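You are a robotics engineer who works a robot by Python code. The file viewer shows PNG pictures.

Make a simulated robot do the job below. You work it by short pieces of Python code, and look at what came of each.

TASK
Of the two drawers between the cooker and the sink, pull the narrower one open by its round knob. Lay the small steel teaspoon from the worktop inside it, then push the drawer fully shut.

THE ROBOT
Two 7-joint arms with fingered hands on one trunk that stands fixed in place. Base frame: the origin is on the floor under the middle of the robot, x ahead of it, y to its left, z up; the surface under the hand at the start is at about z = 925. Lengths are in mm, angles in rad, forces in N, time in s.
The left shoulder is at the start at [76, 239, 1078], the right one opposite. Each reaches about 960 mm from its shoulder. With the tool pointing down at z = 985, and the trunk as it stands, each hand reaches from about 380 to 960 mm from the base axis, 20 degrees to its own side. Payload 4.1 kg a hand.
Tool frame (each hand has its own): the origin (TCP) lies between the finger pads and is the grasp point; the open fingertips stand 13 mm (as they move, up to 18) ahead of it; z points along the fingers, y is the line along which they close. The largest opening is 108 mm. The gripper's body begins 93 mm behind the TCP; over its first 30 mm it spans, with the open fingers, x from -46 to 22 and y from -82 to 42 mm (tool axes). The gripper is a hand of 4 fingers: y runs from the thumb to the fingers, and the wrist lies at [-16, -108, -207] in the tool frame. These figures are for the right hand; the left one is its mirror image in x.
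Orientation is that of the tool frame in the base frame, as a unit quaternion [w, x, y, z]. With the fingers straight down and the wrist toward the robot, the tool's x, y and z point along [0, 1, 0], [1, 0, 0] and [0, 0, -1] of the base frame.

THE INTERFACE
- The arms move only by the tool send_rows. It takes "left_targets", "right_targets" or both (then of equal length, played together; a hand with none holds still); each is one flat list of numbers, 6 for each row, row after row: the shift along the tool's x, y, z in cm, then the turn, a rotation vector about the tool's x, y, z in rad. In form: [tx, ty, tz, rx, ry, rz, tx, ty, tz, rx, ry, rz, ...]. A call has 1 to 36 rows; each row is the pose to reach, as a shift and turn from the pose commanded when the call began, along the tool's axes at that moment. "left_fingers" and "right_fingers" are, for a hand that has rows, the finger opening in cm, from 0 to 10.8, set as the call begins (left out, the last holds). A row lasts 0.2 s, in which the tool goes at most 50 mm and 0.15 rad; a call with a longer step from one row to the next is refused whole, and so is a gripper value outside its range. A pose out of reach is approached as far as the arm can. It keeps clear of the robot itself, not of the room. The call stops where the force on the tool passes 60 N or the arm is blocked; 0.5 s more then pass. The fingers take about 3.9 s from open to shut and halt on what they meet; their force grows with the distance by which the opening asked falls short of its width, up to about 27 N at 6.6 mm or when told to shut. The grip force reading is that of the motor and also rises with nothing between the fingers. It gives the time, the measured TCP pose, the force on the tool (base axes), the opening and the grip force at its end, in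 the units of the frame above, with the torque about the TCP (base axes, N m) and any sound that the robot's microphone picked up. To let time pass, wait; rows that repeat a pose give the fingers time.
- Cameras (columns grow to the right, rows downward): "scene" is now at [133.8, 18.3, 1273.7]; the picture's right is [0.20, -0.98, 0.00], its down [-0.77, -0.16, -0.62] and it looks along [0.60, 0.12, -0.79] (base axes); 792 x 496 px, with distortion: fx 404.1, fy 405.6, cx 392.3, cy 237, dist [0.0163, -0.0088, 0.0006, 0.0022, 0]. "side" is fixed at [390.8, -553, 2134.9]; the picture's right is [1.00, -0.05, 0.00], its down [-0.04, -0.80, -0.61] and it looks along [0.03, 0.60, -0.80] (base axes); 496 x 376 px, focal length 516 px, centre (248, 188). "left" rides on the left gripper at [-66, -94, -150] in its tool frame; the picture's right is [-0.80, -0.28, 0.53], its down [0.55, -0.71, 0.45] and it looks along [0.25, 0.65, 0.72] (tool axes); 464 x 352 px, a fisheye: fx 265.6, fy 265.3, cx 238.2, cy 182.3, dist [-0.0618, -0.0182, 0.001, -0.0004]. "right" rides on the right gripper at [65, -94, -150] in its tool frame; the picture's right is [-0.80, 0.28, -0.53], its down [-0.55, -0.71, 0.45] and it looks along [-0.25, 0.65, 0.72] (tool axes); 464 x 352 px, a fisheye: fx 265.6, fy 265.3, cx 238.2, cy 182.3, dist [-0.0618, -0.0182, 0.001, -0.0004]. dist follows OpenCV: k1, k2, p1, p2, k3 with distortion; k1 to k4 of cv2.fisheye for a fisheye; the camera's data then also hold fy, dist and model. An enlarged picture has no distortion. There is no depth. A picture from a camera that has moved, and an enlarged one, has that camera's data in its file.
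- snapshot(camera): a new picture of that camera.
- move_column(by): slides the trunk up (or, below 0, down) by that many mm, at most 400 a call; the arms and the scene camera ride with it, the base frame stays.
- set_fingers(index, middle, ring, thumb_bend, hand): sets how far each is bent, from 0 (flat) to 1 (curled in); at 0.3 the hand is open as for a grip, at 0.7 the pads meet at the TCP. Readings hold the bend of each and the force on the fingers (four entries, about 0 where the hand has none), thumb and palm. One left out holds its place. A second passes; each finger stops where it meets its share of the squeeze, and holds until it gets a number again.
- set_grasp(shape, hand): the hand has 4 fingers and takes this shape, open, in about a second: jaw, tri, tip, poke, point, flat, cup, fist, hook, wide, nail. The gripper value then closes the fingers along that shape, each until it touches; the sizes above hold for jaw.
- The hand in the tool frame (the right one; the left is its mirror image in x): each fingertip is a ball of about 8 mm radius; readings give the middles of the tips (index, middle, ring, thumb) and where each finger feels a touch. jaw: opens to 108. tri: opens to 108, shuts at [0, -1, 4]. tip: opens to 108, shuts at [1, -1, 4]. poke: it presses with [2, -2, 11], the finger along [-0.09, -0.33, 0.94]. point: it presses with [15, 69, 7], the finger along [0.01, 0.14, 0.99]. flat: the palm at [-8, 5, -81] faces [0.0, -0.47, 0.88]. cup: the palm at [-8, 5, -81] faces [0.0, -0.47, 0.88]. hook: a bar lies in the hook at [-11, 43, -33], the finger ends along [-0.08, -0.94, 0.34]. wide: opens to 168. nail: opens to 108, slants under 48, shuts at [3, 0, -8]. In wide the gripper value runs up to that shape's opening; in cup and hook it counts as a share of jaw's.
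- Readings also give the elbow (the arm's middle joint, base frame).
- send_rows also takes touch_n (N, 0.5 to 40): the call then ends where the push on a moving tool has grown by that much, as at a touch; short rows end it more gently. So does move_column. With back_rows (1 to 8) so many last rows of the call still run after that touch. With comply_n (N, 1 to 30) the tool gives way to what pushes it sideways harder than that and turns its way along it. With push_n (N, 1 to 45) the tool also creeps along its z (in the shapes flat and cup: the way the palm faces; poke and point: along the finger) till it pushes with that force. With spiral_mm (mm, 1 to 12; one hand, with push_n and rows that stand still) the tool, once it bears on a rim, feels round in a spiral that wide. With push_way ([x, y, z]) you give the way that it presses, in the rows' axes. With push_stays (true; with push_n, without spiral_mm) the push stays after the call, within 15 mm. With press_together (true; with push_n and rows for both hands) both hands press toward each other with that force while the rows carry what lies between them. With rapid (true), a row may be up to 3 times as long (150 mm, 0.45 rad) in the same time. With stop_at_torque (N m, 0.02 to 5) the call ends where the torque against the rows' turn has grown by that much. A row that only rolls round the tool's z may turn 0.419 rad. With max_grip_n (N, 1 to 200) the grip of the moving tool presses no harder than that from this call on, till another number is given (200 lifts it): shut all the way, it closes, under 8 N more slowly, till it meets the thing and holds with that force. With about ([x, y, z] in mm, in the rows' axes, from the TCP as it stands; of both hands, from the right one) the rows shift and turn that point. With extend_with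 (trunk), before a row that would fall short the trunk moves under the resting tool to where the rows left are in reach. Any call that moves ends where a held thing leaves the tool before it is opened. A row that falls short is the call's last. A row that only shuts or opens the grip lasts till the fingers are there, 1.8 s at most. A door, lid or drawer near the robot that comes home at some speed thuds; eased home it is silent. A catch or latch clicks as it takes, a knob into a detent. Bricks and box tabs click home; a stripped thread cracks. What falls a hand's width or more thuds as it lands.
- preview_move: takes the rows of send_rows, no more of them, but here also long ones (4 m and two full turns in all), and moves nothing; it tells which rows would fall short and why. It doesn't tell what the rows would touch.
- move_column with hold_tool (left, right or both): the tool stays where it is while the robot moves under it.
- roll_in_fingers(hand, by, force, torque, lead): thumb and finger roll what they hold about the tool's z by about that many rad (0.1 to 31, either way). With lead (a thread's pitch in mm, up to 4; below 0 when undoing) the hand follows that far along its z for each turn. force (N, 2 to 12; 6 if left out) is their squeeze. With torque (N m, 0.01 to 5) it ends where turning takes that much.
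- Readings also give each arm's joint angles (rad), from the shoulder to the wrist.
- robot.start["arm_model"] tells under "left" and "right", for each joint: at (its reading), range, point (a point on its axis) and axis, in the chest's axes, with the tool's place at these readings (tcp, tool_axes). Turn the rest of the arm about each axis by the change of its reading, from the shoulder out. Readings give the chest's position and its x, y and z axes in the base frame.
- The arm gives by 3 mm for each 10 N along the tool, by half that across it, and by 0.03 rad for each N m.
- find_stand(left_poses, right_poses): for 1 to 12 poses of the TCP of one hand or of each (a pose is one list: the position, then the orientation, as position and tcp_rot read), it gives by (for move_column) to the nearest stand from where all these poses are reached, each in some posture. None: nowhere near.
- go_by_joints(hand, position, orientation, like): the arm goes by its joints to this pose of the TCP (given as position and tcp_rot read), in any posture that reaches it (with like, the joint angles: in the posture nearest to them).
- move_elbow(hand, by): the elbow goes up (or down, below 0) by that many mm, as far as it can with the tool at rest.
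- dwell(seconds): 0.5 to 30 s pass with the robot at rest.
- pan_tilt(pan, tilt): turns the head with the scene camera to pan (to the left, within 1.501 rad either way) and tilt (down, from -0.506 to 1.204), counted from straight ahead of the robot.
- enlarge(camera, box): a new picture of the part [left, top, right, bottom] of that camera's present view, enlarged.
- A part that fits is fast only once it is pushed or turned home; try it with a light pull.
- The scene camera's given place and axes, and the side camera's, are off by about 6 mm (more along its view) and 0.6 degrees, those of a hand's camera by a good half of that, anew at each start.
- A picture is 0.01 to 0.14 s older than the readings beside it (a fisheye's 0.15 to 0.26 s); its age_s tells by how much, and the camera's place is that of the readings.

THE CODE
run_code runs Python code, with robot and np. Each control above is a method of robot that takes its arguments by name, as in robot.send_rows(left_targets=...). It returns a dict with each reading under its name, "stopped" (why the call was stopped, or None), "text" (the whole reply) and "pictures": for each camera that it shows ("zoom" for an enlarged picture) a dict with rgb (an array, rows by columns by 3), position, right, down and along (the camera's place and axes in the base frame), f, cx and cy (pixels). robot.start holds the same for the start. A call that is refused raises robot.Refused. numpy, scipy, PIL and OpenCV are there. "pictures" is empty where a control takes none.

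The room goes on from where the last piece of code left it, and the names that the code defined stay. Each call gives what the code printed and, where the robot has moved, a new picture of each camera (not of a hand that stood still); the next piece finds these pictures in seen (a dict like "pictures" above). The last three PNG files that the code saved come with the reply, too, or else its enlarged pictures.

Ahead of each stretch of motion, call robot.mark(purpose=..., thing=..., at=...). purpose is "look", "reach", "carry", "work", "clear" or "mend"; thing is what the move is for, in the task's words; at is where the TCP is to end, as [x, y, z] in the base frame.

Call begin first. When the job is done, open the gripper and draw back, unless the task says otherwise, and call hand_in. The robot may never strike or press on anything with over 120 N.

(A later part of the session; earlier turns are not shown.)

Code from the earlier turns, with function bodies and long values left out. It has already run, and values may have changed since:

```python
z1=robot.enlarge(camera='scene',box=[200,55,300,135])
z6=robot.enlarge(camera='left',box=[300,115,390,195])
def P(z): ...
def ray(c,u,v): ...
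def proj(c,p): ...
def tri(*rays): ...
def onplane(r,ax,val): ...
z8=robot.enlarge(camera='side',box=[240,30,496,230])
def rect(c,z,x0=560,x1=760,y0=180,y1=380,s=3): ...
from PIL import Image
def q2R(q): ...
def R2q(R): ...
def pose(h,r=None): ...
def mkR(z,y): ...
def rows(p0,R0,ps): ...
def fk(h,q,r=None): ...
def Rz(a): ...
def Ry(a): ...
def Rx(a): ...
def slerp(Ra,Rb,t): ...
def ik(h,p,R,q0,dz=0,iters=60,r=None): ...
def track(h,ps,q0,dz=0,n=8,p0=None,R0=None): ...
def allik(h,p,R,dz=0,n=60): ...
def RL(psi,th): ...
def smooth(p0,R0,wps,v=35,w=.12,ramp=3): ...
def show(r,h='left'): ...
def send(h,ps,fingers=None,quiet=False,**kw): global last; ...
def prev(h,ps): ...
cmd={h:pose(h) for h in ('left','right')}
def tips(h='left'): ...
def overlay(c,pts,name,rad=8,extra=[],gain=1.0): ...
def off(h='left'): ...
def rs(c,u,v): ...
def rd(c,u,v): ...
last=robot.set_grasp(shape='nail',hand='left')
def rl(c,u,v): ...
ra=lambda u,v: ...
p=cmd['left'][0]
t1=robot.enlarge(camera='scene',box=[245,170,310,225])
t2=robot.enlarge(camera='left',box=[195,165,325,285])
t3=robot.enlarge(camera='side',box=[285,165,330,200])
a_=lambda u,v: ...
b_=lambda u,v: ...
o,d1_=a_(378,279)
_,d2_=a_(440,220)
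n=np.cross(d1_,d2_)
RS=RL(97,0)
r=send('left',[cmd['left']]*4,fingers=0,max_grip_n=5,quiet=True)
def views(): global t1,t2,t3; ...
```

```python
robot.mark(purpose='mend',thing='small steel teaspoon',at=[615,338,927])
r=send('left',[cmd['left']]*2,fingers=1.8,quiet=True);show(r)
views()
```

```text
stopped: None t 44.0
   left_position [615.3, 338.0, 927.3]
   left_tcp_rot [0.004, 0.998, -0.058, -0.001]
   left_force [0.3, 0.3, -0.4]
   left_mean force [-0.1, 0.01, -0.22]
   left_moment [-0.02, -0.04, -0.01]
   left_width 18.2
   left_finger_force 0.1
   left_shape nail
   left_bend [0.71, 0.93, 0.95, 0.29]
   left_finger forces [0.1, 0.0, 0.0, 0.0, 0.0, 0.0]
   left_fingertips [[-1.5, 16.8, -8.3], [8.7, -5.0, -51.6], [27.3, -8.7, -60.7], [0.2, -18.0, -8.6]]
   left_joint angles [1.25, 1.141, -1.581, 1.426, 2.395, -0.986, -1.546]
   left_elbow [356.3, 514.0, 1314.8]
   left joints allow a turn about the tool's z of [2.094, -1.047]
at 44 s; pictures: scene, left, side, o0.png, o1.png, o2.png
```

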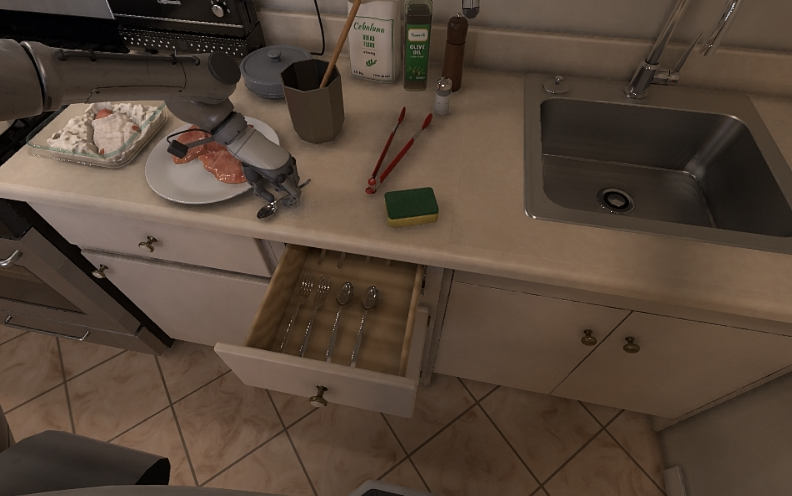

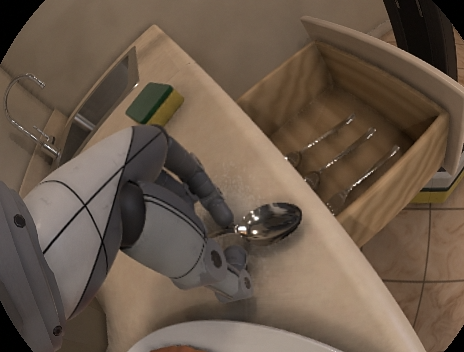

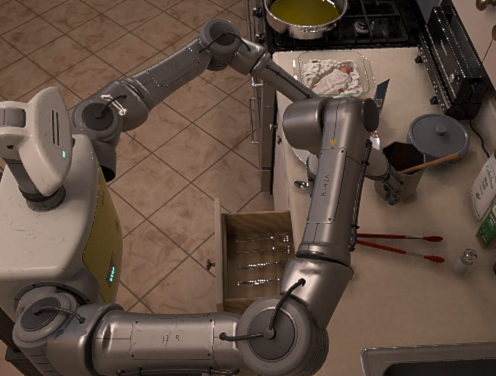

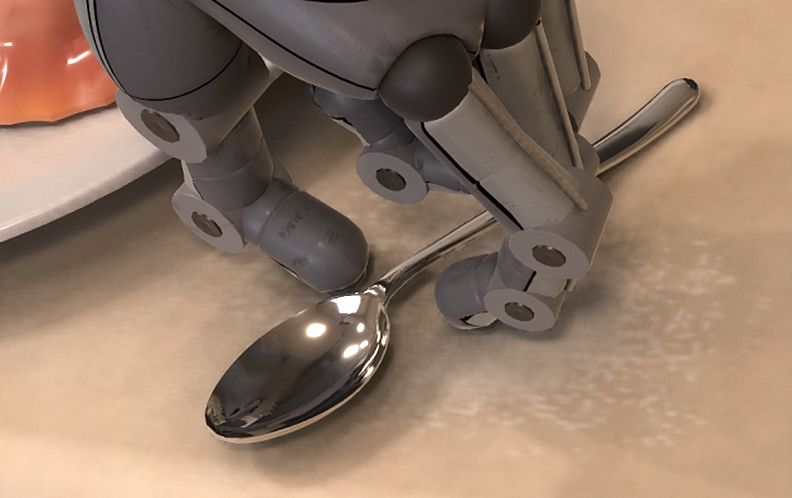

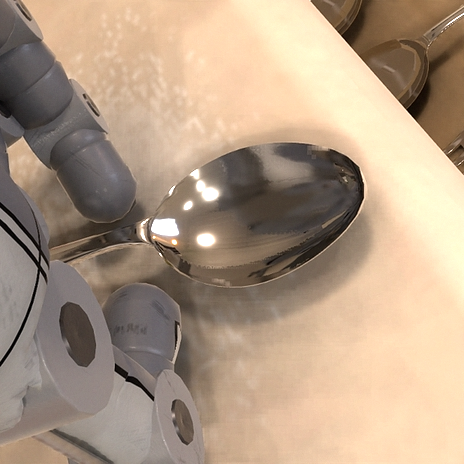

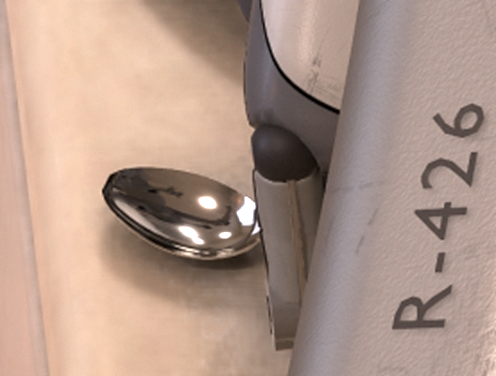

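```python
a_=lambda u,v: ray(P(t1),u,v); b_=lambda u,v: rl(P(t2),u,v)
print('index',tri(a_(466,291),b_(103,190)),tips()[0])
print('thumb',tri(a_(333,254),b_(142,321)),tips()[3])
nk=tri(a_(380,290),b_(143,232));print('neck',nk)
tp=tri(a_(212,430),b_(361,176));print('tip',tp)
nk=nk[0];tp=tp[0]
for z in (926,929,932): e=onplane(a_(694,84),2,z);print('end',e,np.degrees(np.arctan2(*(e-nk)[[1,0]])),np.linalg.norm(e-nk))
print('bowl dir',np.degrees(np.arctan2(*(nk-tp)[[1,0]])))
o,d1_=a_(400,276);_,d2_=a_(490,218);n=np.cross(d1_,d2_)
for uv in [(125,234),(105,239),(85,246),(60,255)]:
    oo,dd=b_(*uv);print(uv,oo+dd*((o-oo)@n)/(dd@n))
# profile from the first, low scene view: rays on the spoon's vertical plane
n0=tri(ray(P(z1),323,272),ray(P(z6),226,265))[0];e0=tri(ray(P(z1),452,103),ray(P(z6),83,145))[0]
u0=(e0-n0)*[1,1,0];u0/=np.linalg.norm(u0);nn=np.cross(u0,[0,0,1])
for uv in [(323,272),(331,255),(350,233),(375,208),(400,184),(420,162),(436,140),(446,118),(452,103)]:
    oo,dd=ray(P(z1),*uv);p=oo+dd*((n0-oo)@nn)/(dd@nn);print('s',round((p-n0)@u0,1),'dz',round(p[2]-n0[2],1))
Image.fromarray(rect(P(z6),922,x0=550,x1=710,y0=320,y1=370,s=8)).save('prof.png')
```

```text
index (array([611.975, 321.662, 935.774]), [0.5, 0.5]) [611.885 321.553 935.738]
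thumb (array([617.035, 353.483, 935.057]), [0.6, 0.6]) [617.605 355.923 935.754]
neck (array([607.461, 338.538, 937.421]), [0.4, 0.4])
tip (array([565.279, 358.225, 936.466]), [0.2, 0.2])
end [690.751 299.315 926.   ] -25.216268058392323 92.76882041747719
end [687.865 297.851 929.   ] -26.840279649817194 90.50484241115424
end [684.98  296.388 932.   ] -28.534732939428924 88.403280418386
bowl dir -25.019255723059423
(125, 234) [610.626 336.689 937.826]
(105, 239) [615.28  334.182 937.405]
(85, 246) [620.413 331.756 936.632]
(60, 255) [627.121 328.627 935.586]
s 1.8 dz -0.1
s 8.0 dz 0.4
s 20.2 dz -1.5
s 36.2 dz -4.7
s 52.7 dz -8.2
s 66.8 dz -10.7
s 79.2 dz -11.8
s 88.4 dz -11.1
s 94.3 dz -10.2
at 44 s; pictures: prof.png
```

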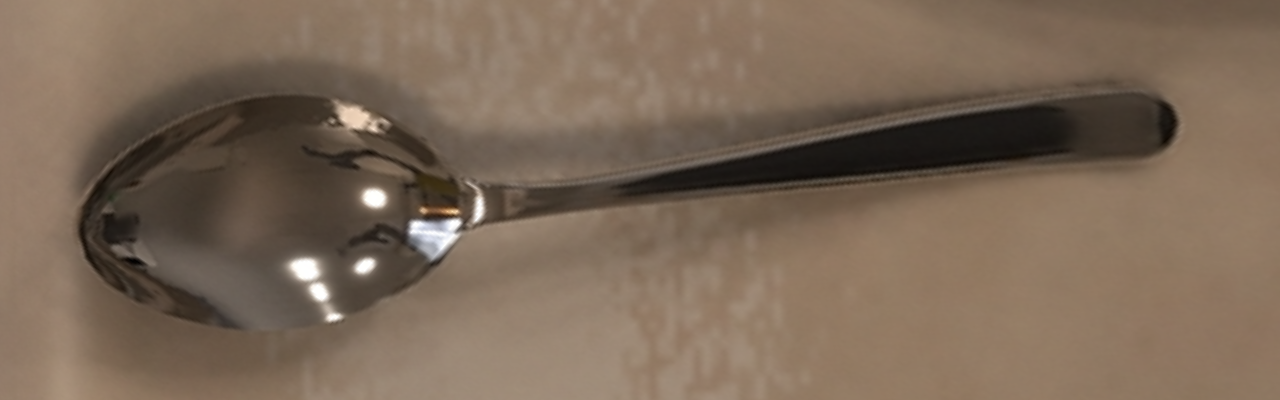

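```python
sc=seen['scene']
print('holder base near', [onplane(ray(sc,*uv),2,923).round() for uv in [(298,135),(315,143),(335,137),(343,125)]])
print('holder top near',tri(ray(sc,311,92),ray(P(z8),283,262)))
RS=RL(112,0)
G=np.array([650,318,926.8])
pg=smooth(*cmd['left'],[(G,RS)],v=12,w=.09,ramp=2)
prev('left',pg)
```

```text
holder base near [array([824., 373., 923.]), array([805., 327., 923.]), array([834., 289., 923.]), array([879., 283., 923.])]
holder top near (array([ 796.24 ,  311.512, 1056.009]), [0.1, 0.1])
5 every row is in reach
left fingertips at the last pose, as now bent (base frame): [[641.0, 303.0, 935.0], [659.0, 318.0, 979.0], [677.0, 315.0, 987.0], [655.0, 334.0, 936.0]]
at 44 s; pictures: scene, side
```

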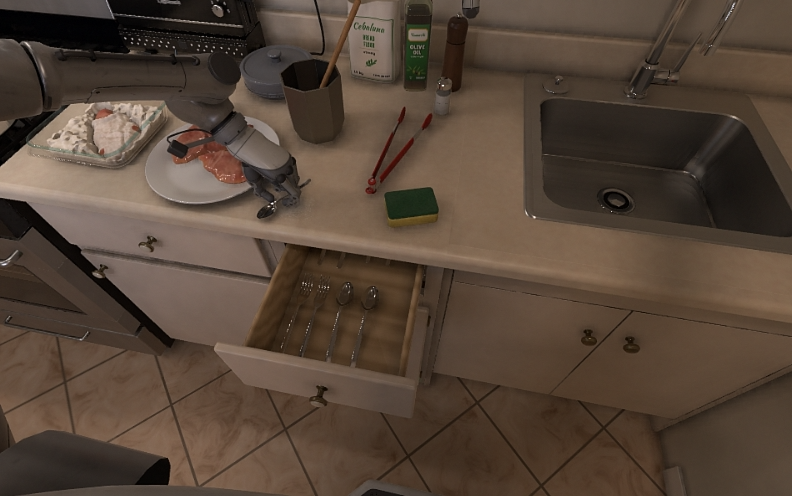

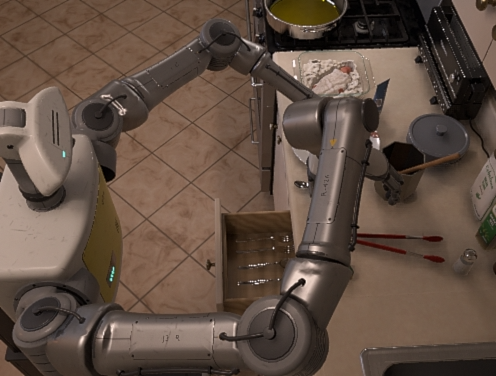

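```python
robot.mark(purpose='mend',thing='small steel teaspoon',at=[650,318,926])
RS=RL(113,0)
r=send('left',smooth(*cmd['left'],[(G+[.5,0,1.0],RS)],v=12,w=.09,ramp=2),touch_n=3,quiet=True);show(r)
t1=robot.enlarge(camera='scene',box=[250,165,325,225])
t2=robot.enlarge(camera='left',box=[190,165,350,325])
for i,k in enumerate((t1,t2)): overlay(P(k),[],f'o{i}.png',gain=1.6)
```

```text
stopped: None t 46.1
   left_position [648.9, 317.7, 928.6]
   left_tcp_rot [0.001, 0.98, -0.199, -0.003]
   left_force [0.4, 0.3, -0.6]
   left_moment [0.0, 0.01, -0.03]
   left_width 18.3
   left_finger_force 0.0
   left_shape nail
   left_bend [0.71, 0.93, 0.95, 0.29]
   left_finger forces [0.0, 0.1, 0.2, 0.0, 0.0, 0.0]
   left_fingertips [[-1.5, 16.8, -8.3], [9.0, -4.0, -50.9], [27.3, -8.7, -60.7], [0.2, -18.0, -8.6]]
   left_joint angles [1.267, 0.949, -1.531, 1.152, 2.37, -1.26, -1.773]
   left_elbow [400.1, 460.4, 1289.4]
   left joints allow a turn about the tool's z of [1.745, -1.396]
at 46 s; pictures: scene, left, side, o0.png, o1.png
```

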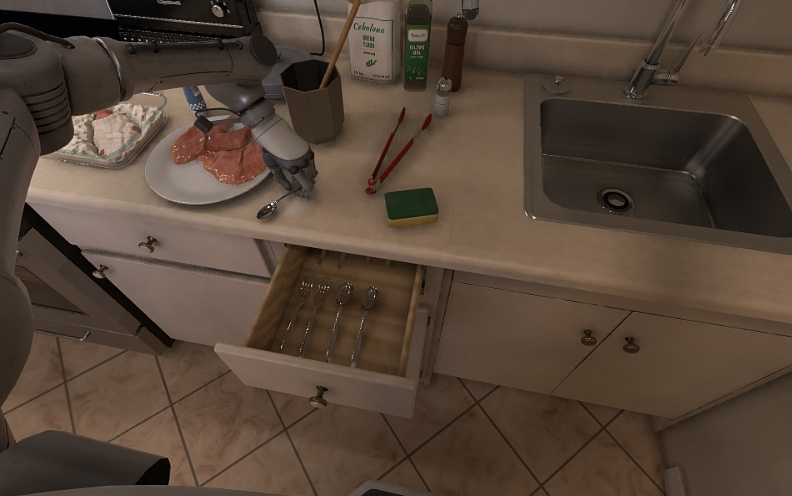

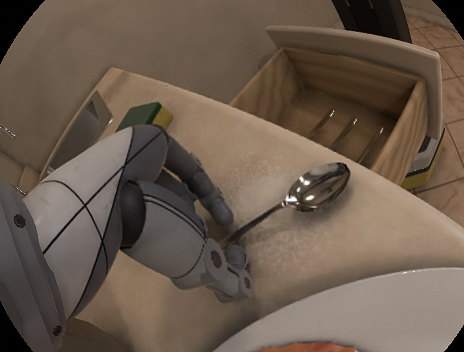

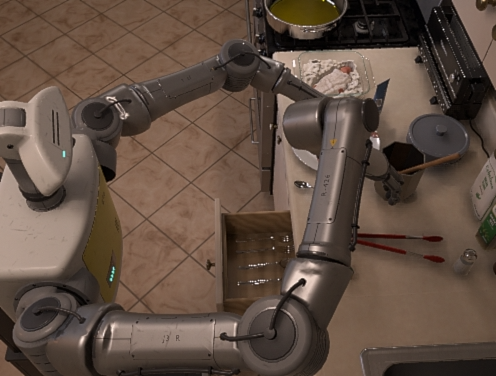

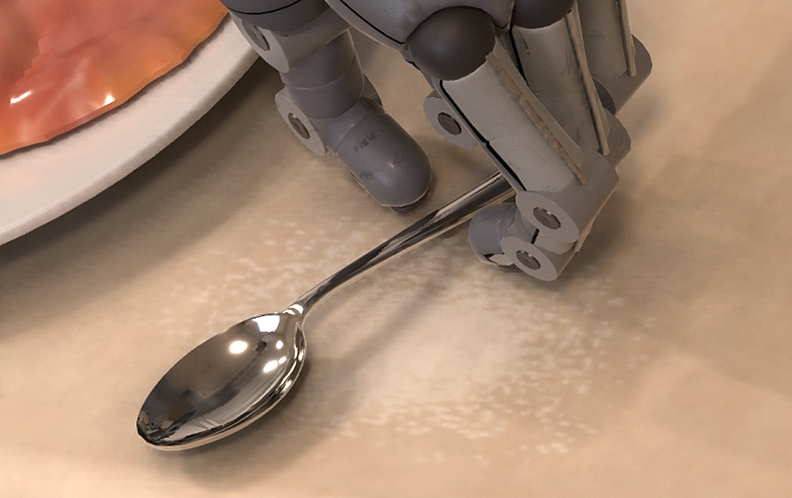

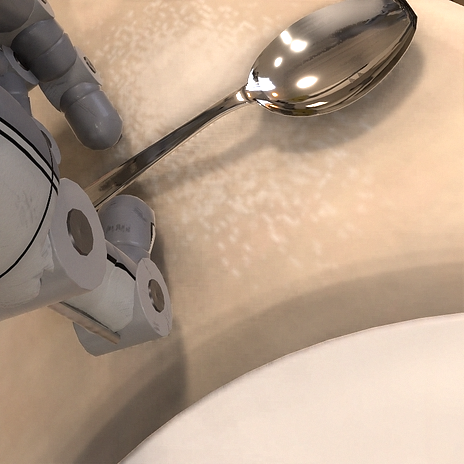

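```python
a_=lambda u,v: ray(P(t1),u,v); b_=lambda u,v: rl(P(t2),u,v)
print('index',tri(a_(495,233),b_(98,125)),tips()[0])
print('thumb',tri(a_(401,176),b_(127,223)),tips()[3])
print('neck',tri(a_(297,310),b_(245,95)))
o,d1_=a_(380,256);_,d2_=a_(490,192);n=np.cross(d1_,d2_)
hs=[]
for uv in [(160,149),(135,166),(112,183),(95,196)]:
    oo,dd=b_(*uv);hs.append(oo+dd*((o-oo)@n)/(dd@n));print(uv,hs[-1])
if abs(hs[2][2]-931)<2.5:
    r=send('left',[(cmd['left'][0]+[0,0,-2.6],RS)],quiet=True);show(r)
    r=send('left',[cmd['left']]*4,fingers=0,max_grip_n=6,quiet=True);show(r)
t1=robot.enlarge(camera='scene',box=[250,165,325,225])
t2=robot.enlarge(camera='left',box=[190,185,290,285])
for i,k in enumerate((t1,t2)): overlay(P(k),[],f'o{i}.png',gain=1.6)
```

```text
index (array([642.673, 303.119, 935.717]), [0.7, 0.7]) [641.018 302.822 936.961]
thumb (array([657.167, 332.12 , 934.194]), [0.4, 0.4]) [656.159 334.203 937.142]
neck (array([609.83 , 338.432, 936.814]), [1.1, 1.1])
(160, 149) [636.425 324.562 933.508]
(135, 166) [644.976 320.234 931.904]
(112, 183) [653.52  316.173 930.079]
(95, 196) [660.186 313.087 928.585]
stopped: None t 46.8
   left_position [649.7, 316.6, 925.1]
   left_tcp_rot [0.001, 0.98, -0.198, -0.003]
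   left_force [-0.5, 0.2, 1.4]
   left_moment [0.01, -0.03, 0.02]
   left_width 18.2
   left_finger_force 0.0
   left_shape nail
   left_bend [0.71, 0.93, 0.95, 0.29]
   left_finger forces [1.0, 0.1, 0.0, 0.0, 0.6, 0.1]
   left_fingertips [[-1.5, 16.8, -8.3], [9.0, -4.0, -50.9], [27.3, -8.7, -60.7], [0.2, -18.0, -8.6]]
   left_touch [[-6.5, 14.0, 0.8], None, None, [-5.6, -13.2, -0.5]]
   left_joint angles [1.265, 0.944, -1.529, 1.143, 2.368, -1.262, -1.775]
   left_elbow [402.6, 457.4, 1290.4]
   left joints allow a turn about the tool's z of [1.745, -1.396]
stopped: None t 48.5
   left_position [649.3, 316.8, 925.0]
   left_tcp_rot [0.001, 0.98, -0.198, -0.003]
   left_force [0.4, -1.0, 3.2]
   left_mean force [0.11, -0.65, 2.69]
   left_moment [0.01, -0.01, -0.02]
   left_width 3.1
   left_finger_force 5.2
   left_shape nail
   left_bend [0.73, 0.98, 0.99, 0.29]
   left_finger forces [5.1, 0.0, 0.0, 0.0, 4.7, 0.0]
   left_fingertips [[-3.4, 9.1, -8.1], [9.4, -4.4, -57.8], [26.7, -7.2, -66.6], [-1.7, -8.8, -9.0]]
   left_touch [[-2.2, 4.1, -6.2], None, None, [-3.0, -3.6, -6.2]]
   left_joint angles [1.264, 0.946, -1.529, 1.145, 2.367, -1.26, -1.775]
   left_elbow [402.6, 457.4, 1290.4]
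   left joints allow a turn about the tool's z of [1.745, -1.396]
at 49 s; pictures: scene, left, side, o0.png, o1.png
```

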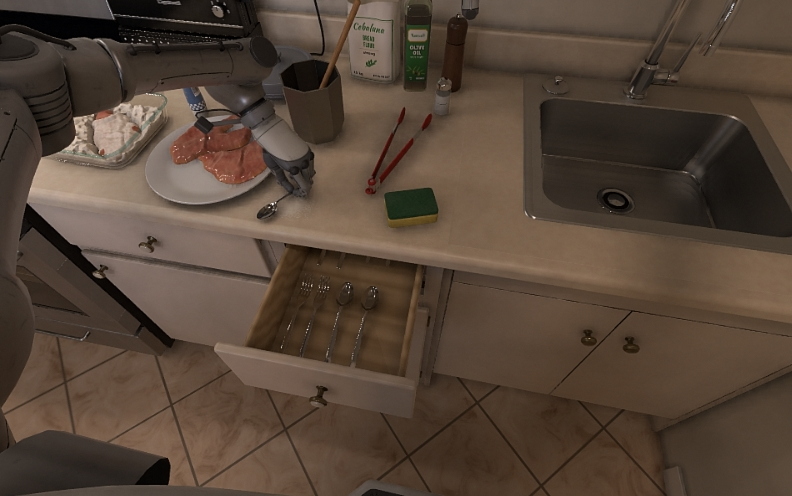

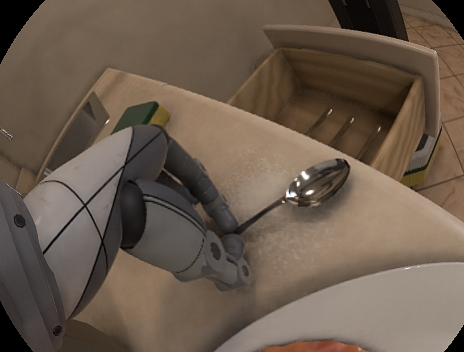

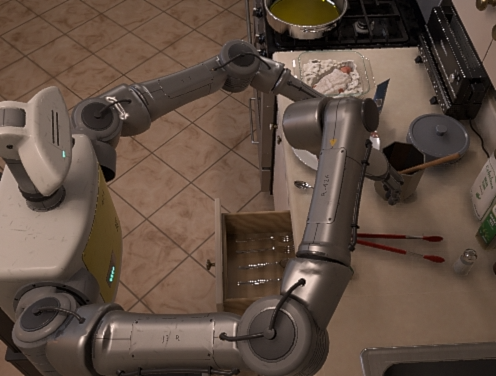

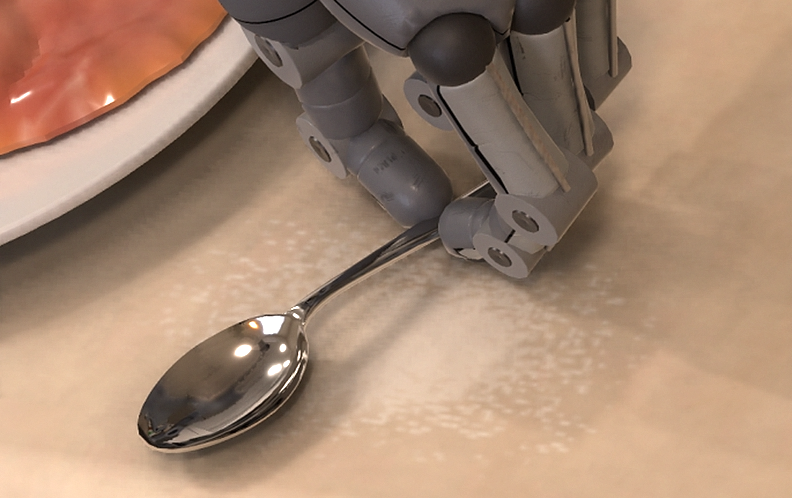

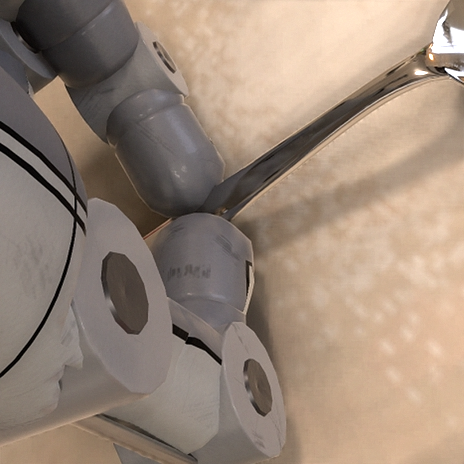

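```python
robot.mark(purpose='carry',thing='small steel teaspoon',at=[470,108,725])
p=cmd['left'][0]
r=send('left',[(p+[0,0,z],RS) for z in (4,11,19,27,35)],quiet=True);show(r)
t1=robot.enlarge(camera='scene',box=[240,155,325,225])
t2=robot.enlarge(camera='left',box=[200,145,370,315])
for i,k in enumerate((t1,t2)): overlay(P(k),[],f'o{i}.png',gain=1.6)
```

```text
stopped: None t 50.0
   left_position [650.5, 319.0, 959.2]
   left_tcp_rot [0.0, 0.98, -0.198, -0.001]
   left_force [-0.3, -0.6, 0.0]
   left_moment [-0.03, 0.02, 0.01]
   left_width 0.0
   left_finger_force 6.0
   left_shape nail
   left_bend [0.74, 0.99, 1.0, 0.29]
   left_finger forces [6.5, 0.0, 0.0, 0.0, 6.1, 0.0]
   left_fingertips [[-4.5, 8.7, -8.1], [9.0, -3.5, -60.7], [26.4, -5.0, -67.4], [-2.6, -7.7, -9.4]]
   left_touch [[-2.7, 4.3, -2.6], None, None, [-4.9, -2.1, -1.2]]
   left_joint angles [1.326, 0.998, -1.543, 1.211, 2.391, -1.278, -1.735]
   left_elbow [398.0, 466.3, 1311.3]
   left joints allow a turn about the tool's z of [1.745, -1.222]
at 50 s; pictures: scene, left, side, o0.png, o1.png
```

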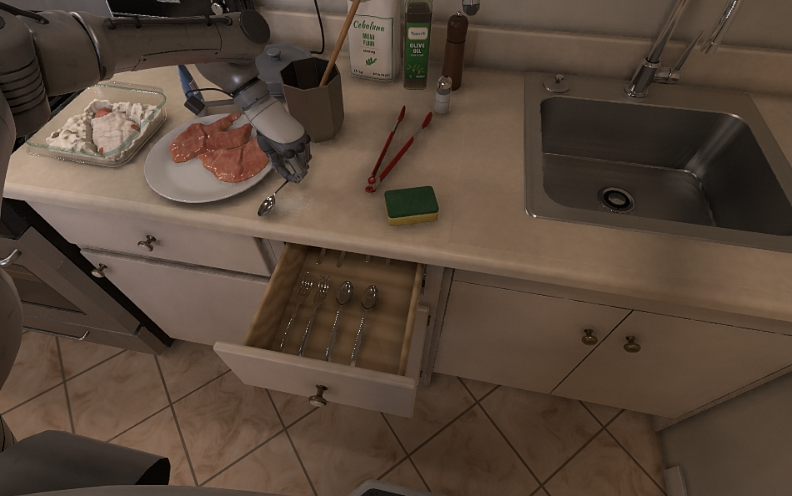

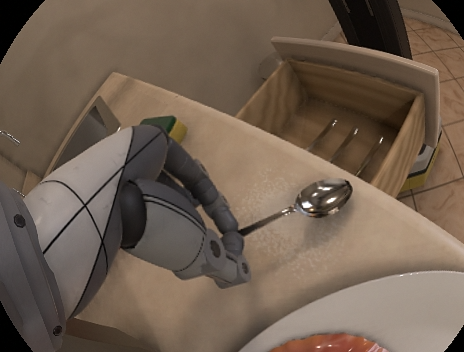

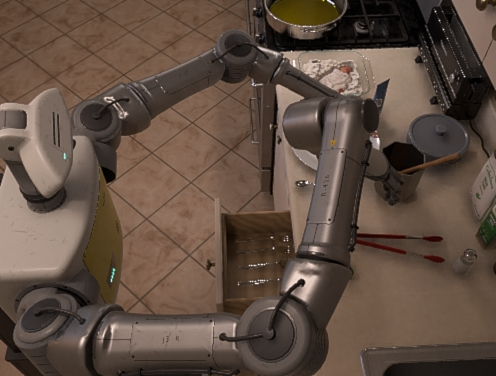

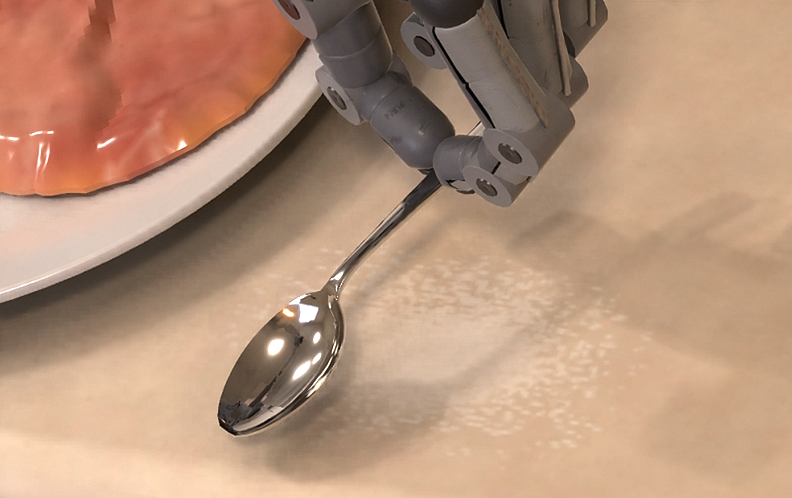

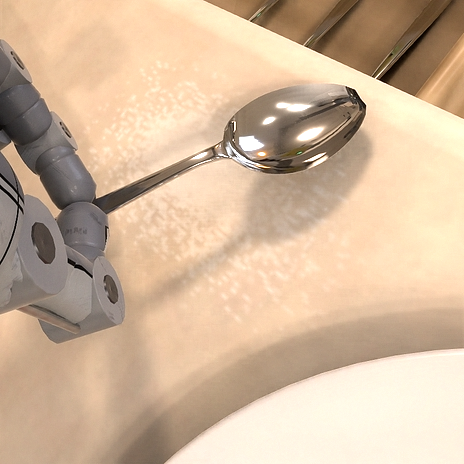

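```python
a_=lambda u,v: ray(P(t1),u,v); b_=lambda u,v: rl(P(t2),u,v)
nk=tri(a_(331,289),b_(221,150));tp=tri(a_(226,430),b_(361,97));print(nk,tp)
p,R=pose('left');nk_t=R.T@(nk[0]-p);tp_t=R.T@(tp[0]-p);print(nk_t,tp_t)
t3=robot.enlarge(camera='side',box=[280,160,330,205])
t4=robot.enlarge(camera='right',box=[0,150,80,235])
t5=robot.enlarge(camera='left',box=[200,145,370,315])
for i,k in enumerate((t3,t4,t5)): overlay(P(k),[],f'o{i}.png',gain=1.3)
```

```text
(array([606.754, 337.315, 953.579]), [0.3, 0.3]) (array([567.402, 354.432, 937.869]), [0.0, 0.0])
[-47.414   0.103   5.714] [-90.293  -0.4    21.508]
at 50 s; pictures: o0.png, o1.png, o2.png
```

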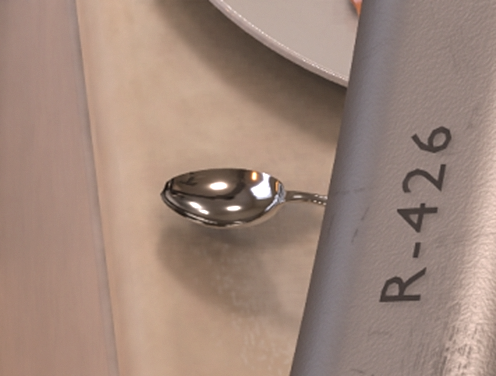

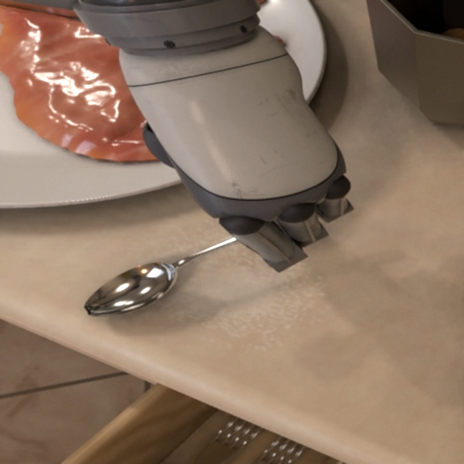

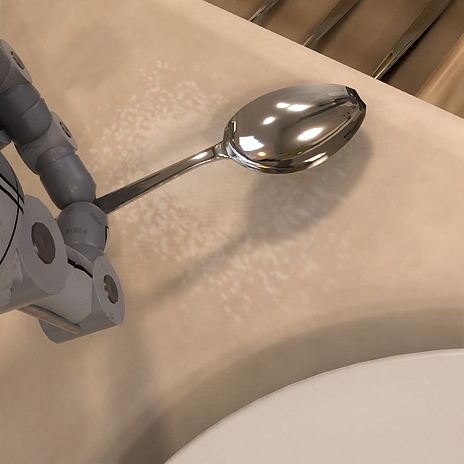

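```python
RD=RL(90,0)
path3=smooth(*cmd['left'],[([620,295,985],RL(109,0)),([530,205,985],RL(97,0)),([476,128,935],RL(91,0)),([472,114,860],RD)],v=24,w=.08,ramp=4)
prev('left',path3+[([472,114,735],RD)])
q=track('left',path3[2::4]+[([472,114,860],RD),([472,114,735],RD)],last['left_joint angles'],n=3)
def lump(q):
    t,R,pts,axs=fk('left',q)
    return tri((pts[4],axs[4]),(pts[5],axs[5])),tri((pts[6],axs[6]),(pts[5],axs[5])),axs[5]
print(lump(last['left_joint angles']));print(lump(q))
```

```text
20 every row is in reach
left fingertips at the last pose, as now bent (base frame): [[467.0, 105.0, 743.0], [480.0, 117.0, 796.0], [498.0, 119.0, 803.0], [469.0, 120.0, 744.0]]
[632. 305. 980.] [ 1.36  1.06 -1.56  1.36  2.4  -1.2  -1.64] 0.001 elbow [ 386.  485. 1330.] wrist [ 685.  400. 1186.]
[565. 244. 985.] [ 1.43  1.19 -1.68  1.8   2.31 -0.83 -1.29] 0.0 elbow [ 357.  512. 1364.] wrist [ 602.  346. 1192.]
[505. 173. 976.] [ 1.57  1.16 -1.91  2.13  2.05 -0.45 -0.84] 0.0 elbow [ 367.  496. 1394.] wrist [ 529.  280. 1183.]
[474. 120. 911.] [ 1.85  0.7  -2.52  2.17  1.95  0.25 -0.54] 0.0 elbow [ 446.  337. 1441.] wrist [ 491.  228. 1118.]
[472. 114. 860.] [ 1.76  0.59 -2.54  2.08  2.02  0.33 -0.61] 0.001 elbow [ 464.  309. 1398.] wrist [ 488.  222. 1067.]
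[472 114 860] [ 1.76  0.59 -2.54  2.08  2.02  0.33 -0.61] 0.001 elbow [ 464.  309. 1398.] wrist [ 488.  222. 1067.]
[472 114 735] [ 1.48  0.47 -2.53  1.8   1.95  0.36 -0.61] 0.0 elbow [ 471.  299. 1276.] wrist [488. 222. 942.]
((array([ 694.258,  360.887, 1209.325]), [0.0, 0.0]), (array([ 704.517,  412.354, 1170.64 ]), [0.0, 0.0]), array([-0.158, -0.79 ,  0.593]))
((array([434.733, 192.245, 964.424]), [0.0, 0.0]), (array([488.114, 222.164, 941.926]), [0.0, 0.0]), array([-0.819, -0.458,  0.345]))
at 50 s; pictures: scene, side
```

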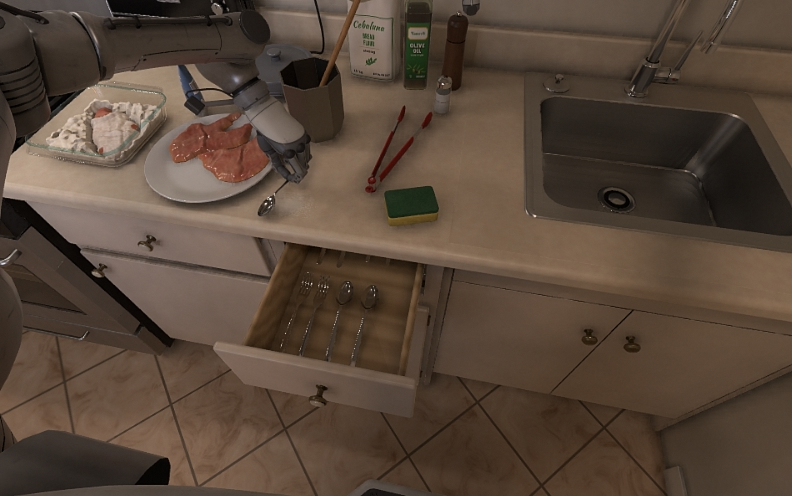

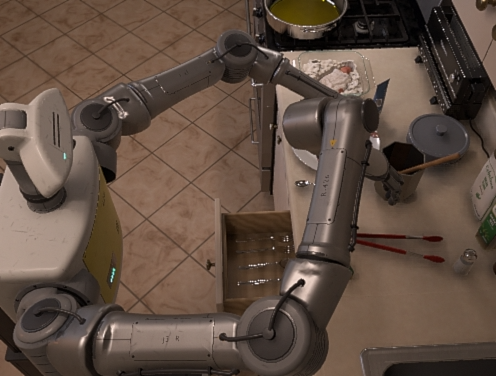

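```python
robot.mark(purpose='carry',thing='small steel teaspoon',at=[472,112,736])
r=send('left',path3,quiet=True);show(r)
t1=robot.enlarge(camera='scene',box=[290,225,460,400])
t2=robot.enlarge(camera='left',box=[150,100,400,340])
t3=robot.enlarge(camera='side',box=[195,185,315,320])
for i,k in enumerate((t1,t2,t3)): overlay(P(k),tips()[::3],f'o{i}.png',gain=1.8)
```

```text
stopped: None t 54.4
   left_position [471.4, 113.6, 861.7]
   left_tcp_rot [0.002, 1.0, -0.001, 0.001]
   left_force [-0.8, 0.1, -0.4]
   left_moment [-0.02, -0.02, 0.0]
   left_width 0.0
   left_finger_force 5.8
   left_shape nail
   left_bend [0.74, 1.0, 1.0, 0.28]
   left_finger forces [6.7, 0.1, 0.1, 0.1, 6.5, 0.0]
   left_fingertips [[-4.0, 7.3, -7.7], [9.7, -2.4, -61.9], [27.1, -4.1, -69.6], [-2.0, -7.8, -8.6]]
   left_touch [[-2.2, 3.9, -0.6], None, None, [-2.1, -3.0, -1.4]]
   left_joint angles [1.295, 0.972, -2.0, 2.098, 1.016, -0.243, 0.03]
   left_elbow [392.9, 467.3, 1291.3]
   left joints allow a turn about the tool's z of [0.0, -2.618]
at 54 s; pictures: scene, left, side, o0.png, o1.png, o2.png
```

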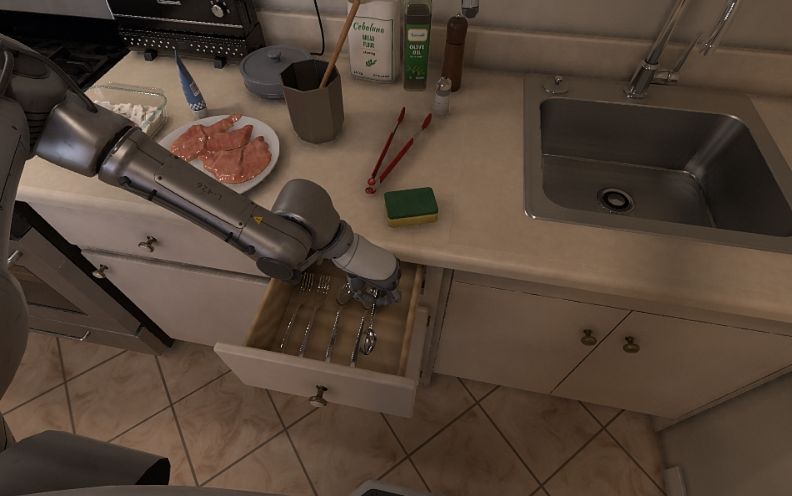

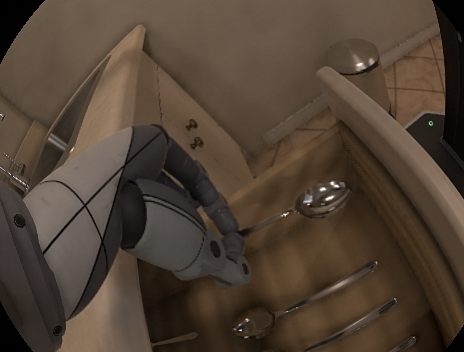

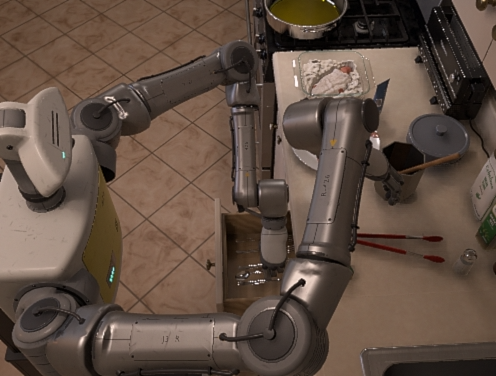

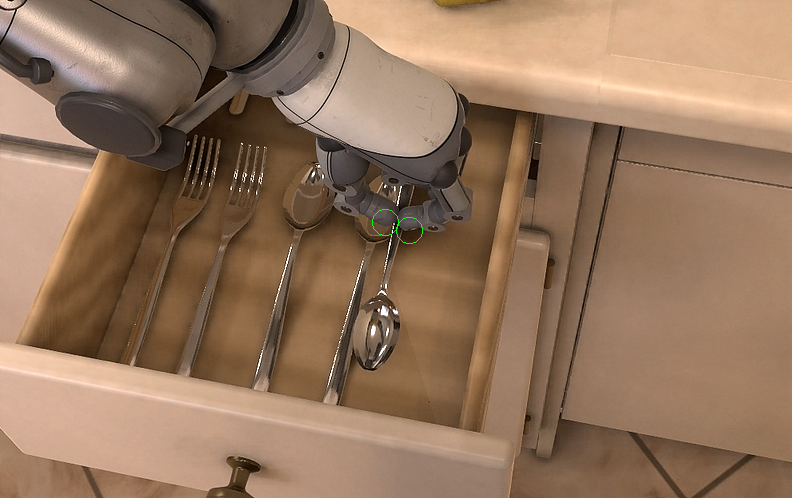

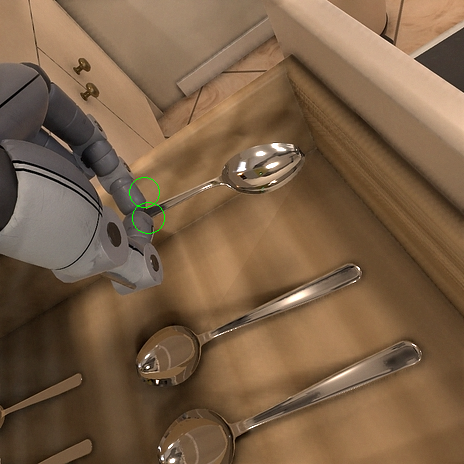

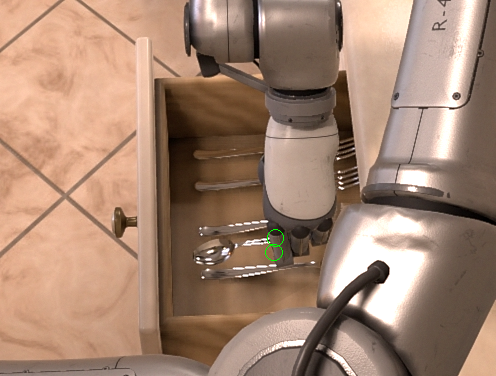

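```python
a_=lambda u,v: ray(P(t1),u-1,v+8); b_=lambda u,v: rl(P(t2),u,v)
p,R=pose('left')
nk=tri(a_(383,291),b_(220,180));tp=tri(a_(367,369),b_(305,155));print(nk,tp,R.T@(tp[0]-p))
print('big neck',tri(a_(371,243),b_(202,339)))
print('spoon1 neck',tri(a_(298,231),b_(236,430)))
print('big end',onplane(b_(361,272),2,722))
print('box corner top',onplane(b_(288,62),2,828),'floor corner',onplane(b_(321,150),2,718),'floor/wall',onplane(b_(190,222),2,718),onplane(b_(440,290),2,718))
print('wall top',onplane(a_(461,425),2,828),onplane(a_(517,113),2,828),onplane(b_(160,152),2,828))
print('index PIP',onplane(a_(472,205),2,861.7+35),'knuckle',onplane(a_(471,130),2,861.7+80))
print(lump(last['left_joint angles']))
print('wrist far side',onplane(rd(P(t3),343,35),2,1067),'cap',onplane(rd(P(t3),185,30),2,1067), 'counter edge',onplane(rd(P(t3),350,110),2,905))
```

```text
(array([426.226, 114.458, 854.954]), [0.2, 0.2]) (array([384.327, 115.826, 834.491]), [0.9, 0.9]) [-87.132  -2.16   27.026]
big neck (array([514.433, 150.594, 732.814]), [1.9, 1.9])
spoon1 neck (array([515.737, 206.872, 729.316]), [1.4, 1.4])
big end [389.94  155.286 722.   ]
box corner top [354.535  51.636 828.   ] floor corner [355.886  60.224 718.   ] floor/wall [486.858  55.186 718.   ] [358.499 182.102 718.   ]
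wall top [365.562  54.595 828.   ] [587.219  57.458 828.   ] [455.887  54.101 828.   ]
index PIP [471.477  69.017 896.7  ] knuckle [494.424  74.657 941.7  ]
((array([ 420.281,  222.978, 1069.105]), [0.0, 0.0]), (array([ 485.441,  221.285, 1070.522]), [0.0, 0.0]), array([-0.999,  0.026, -0.022]))
wrist far side [ 528.017  210.289 1067.   ] cap [ 383.867  222.913 1067.   ] counter edge [547.088 232.395 905.   ]
at 54 s; pictures: none, as the robot has not moved
```

```python
r=send('left',smooth(*cmd['left'],[([470,114,762],RD)],v=22,ramp=2),quiet=True);show(r)
if not r['stopped']:
    r=send('left',smooth(*cmd['left'],[([470,114,730],RD)],v=5,ramp=1),touch_n=2,quiet=True);show(r)
t1=robot.enlarge(camera='scene',box=[320,280,440,400])
t2=robot.enlarge(camera='left',box=[150,100,400,340])
t3=robot.enlarge(camera='side',box=[195,185,315,320])
for i,k in enumerate((t1,t2,t3)): overlay(P(k),[],f'o{i}.png',gain=1.8)
```

```text
stopped: None t 56.3
   left_position [469.4, 113.9, 762.8]
   left_tcp_rot [0.003, 1.0, -0.001, 0.001]
   left_force [-1.6, -0.4, -0.1]
   left_moment [-0.05, -0.01, -0.01]
   left_width 0.0
   left_finger_force 6.5
   left_shape nail
   left_bend [0.73, 1.0, 1.0, 0.28]
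   left_finger forces [10.9, 0.0, 0.0, 0.0, 6.2, 0.1]
   left_fingertips [[-2.9, 7.4, -7.1], [9.8, -2.7, -62.5], [27.2, -5.2, -70.5], [-2.0, -7.8, -8.6]]
   left_touch [[-2.8, 3.6, -0.8], None, None, [-3.0, -3.2, -1.3]]
   left_joint angles [1.098, 0.845, -1.979, 1.873, 0.942, -0.18, -0.023]
   left_elbow [389.3, 452.1, 1207.5]
   left joints allow a turn about the tool's z of [0.175, -2.967]
stopped: None t 58.4
   left_position [471.3, 112.3, 731.2]
   left_tcp_rot [0.003, 1.0, -0.001, 0.0]
   left_force [0.2, 0.5, 0.3]
   left_moment [-0.01, 0.07, 0.02]
   left_width 0.0
   left_finger_force 4.6
   left_shape nail
   left_bend [0.73, 0.99, 1.0, 0.28]
   left_finger forces [12.0, 0.1, 0.0, 0.1, 8.4, 0.0]
   left_fingertips [[-4.1, 7.4, -8.0], [8.8, -2.5, -60.8], [27.2, -6.0, -68.8], [-1.7, -7.6, -9.0]]
   left_touch [[-1.1, 4.4, -1.4], None, None, [-0.1, -3.8, -1.4]]
   left_joint angles [1.068, 0.789, -2.002, 1.782, 0.958, -0.134, -0.049]
   left_elbow [390.6, 438.8, 1188.9]
   left joints allow a turn about the tool's z of [0.175, -2.793]
at 58 s; pictures: scene, left, side, o0.png, o1.png, o2.png
```

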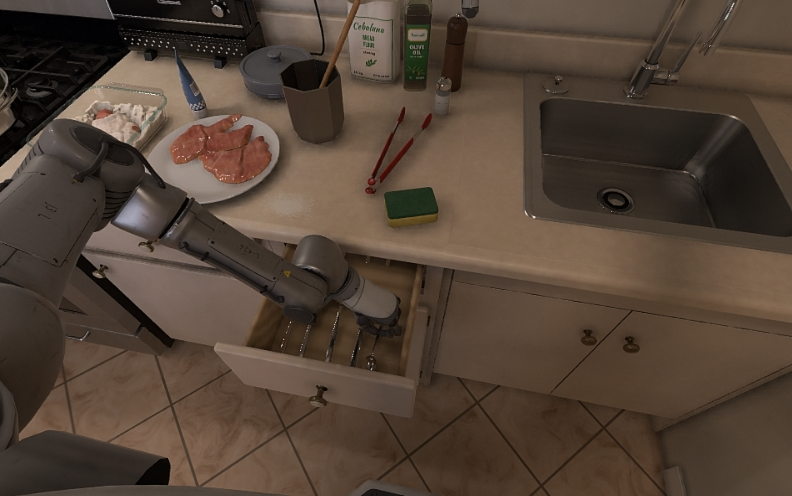

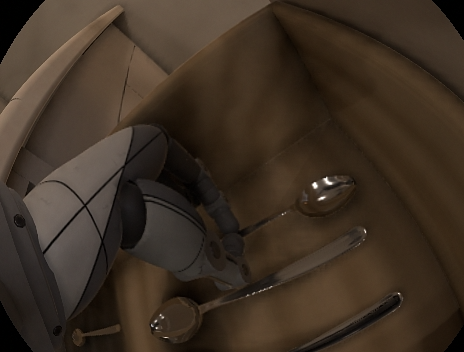

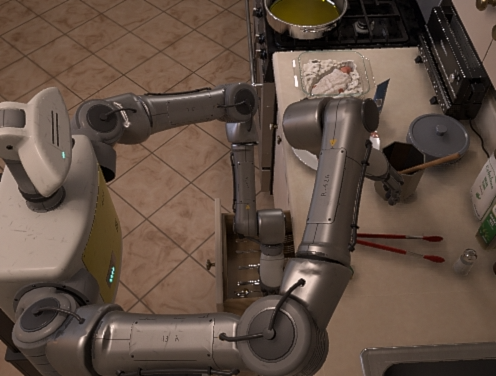

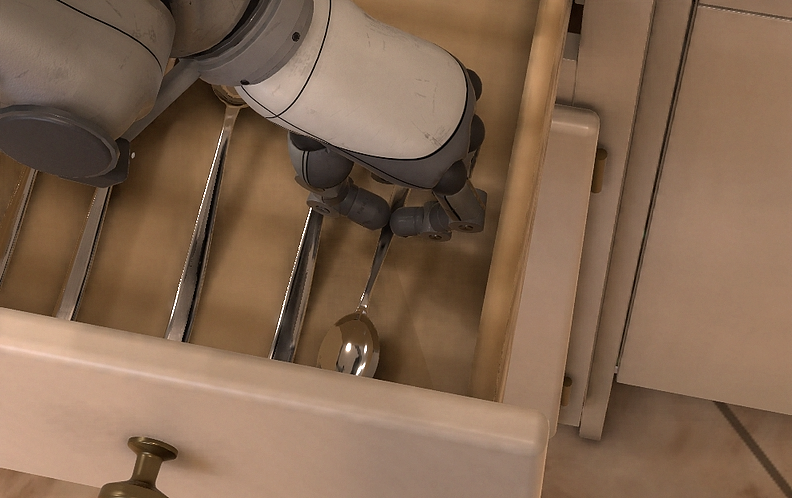

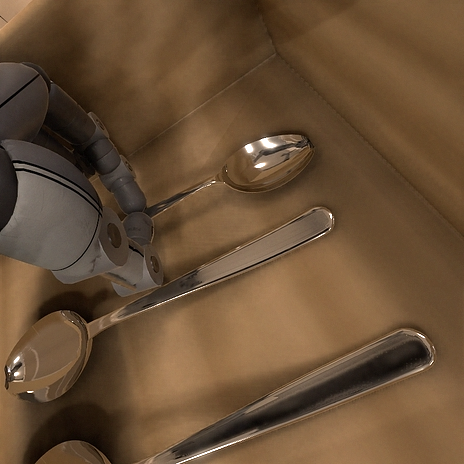

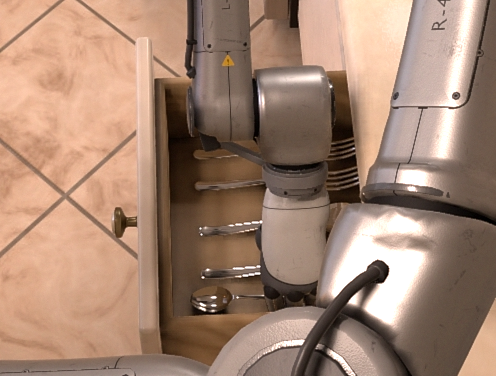

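```python
print([proj(P(t1),t) for t in tips()[::3]])
pr=np.mean([proj(P(t1),t) for t in tips()[::3]],0)-np.array([389,217])
a_=lambda u,v: ray(P(t1),u+pr[0],v+pr[1]); b_=lambda u,v: rl(P(t2),u,v)
p,R=pose('left')
nk=tri(a_(361,311),b_(219,177));print(nk,R.T@(nk[0]-p))
o,d=b_(312,145)
for s in np.arange(170,215,5): print(s,(o+s*d).round(1),round(np.linalg.norm(o+s*d-nk[0]),1))
print('floor corner',onplane(b_(276,53),1,55),onplane(b_(130,158),1,55))
print('big neck',onplane(b_(90,328),1,150.5),'big end',onplane(b_(332,218),1,150.5))
```

```text
[array([403.944, 238.51 ]), array([374.559, 227.319])]
(array([423.262, 115.903, 732.64 ]), [0.2, 0.2]) [-48.045  -3.498  -1.461]
170 [381.6 126.9 732.8] 43.1
175 [380.8 124.6 728.5] 43.5
180 [380.1 122.3 724.1] 44.4
185 [379.4 120.  719.7] 45.9
190 [378.7 117.6 715.3] 47.9
195 [378.  115.3 711. ] 50.2
200 [377.2 113.  706.6] 53.0
205 [376.5 110.7 702.2] 56.0
210 [375.8 108.4 697.9] 59.3
floor corner [359.957  55.    716.301] [470.948  55.    713.029]
big neck [512.604 150.5   735.095] big end [391.832 150.5   709.852]
at 58 s; pictures: none, as the robot has not moved
```

```python
robot.mark(purpose='clear',thing='small steel teaspoon',at=[470,114,727])
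p=cmd['left'][0]+[0,1.5,-4]
r=send('left',[(p,RD)]*3,fingers=1.5,quiet=True);show(r)
t1=robot.enlarge(camera='scene',box=[320,280,440,400])
t2=robot.enlarge(camera='left',box=[150,100,400,340])
for i,k in enumerate((t1,t2)): overlay(P(k),[],f'o{i}.png',gain=1.8)
```

```text
stopped: None t 59.5
   left_position [472.2, 114.2, 727.8]
   left_tcp_rot [0.003, 1.0, -0.001, 0.001]
   left_force [-0.4, 0.2, -0.2]
   left_mean force [-0.17, -0.04, 0.1]
   left_moment [0.0, 0.0, -0.03]
   left_width 14.8
   left_finger_force 0.1
   left_shape nail
   left_bend [0.72, 0.95, 0.97, 0.29]
   left_finger forces [0.0, 0.0, 0.1, 0.0, 0.0, 0.0]
   left_fingertips [[-3.8, 14.8, -8.2], [9.6, -4.4, -53.7], [26.9, -6.8, -63.0], [-0.8, -15.3, -8.8]]
   left_joint angles [1.063, 0.785, -2.005, 1.77, 0.958, -0.126, -0.054]
   left_elbow [386.9, 436.6, 1188.6]
   left joints allow a turn about the tool's z of [0.175, -2.793]
at 59 s; pictures: scene, left, side, o0.png, o1.png
```

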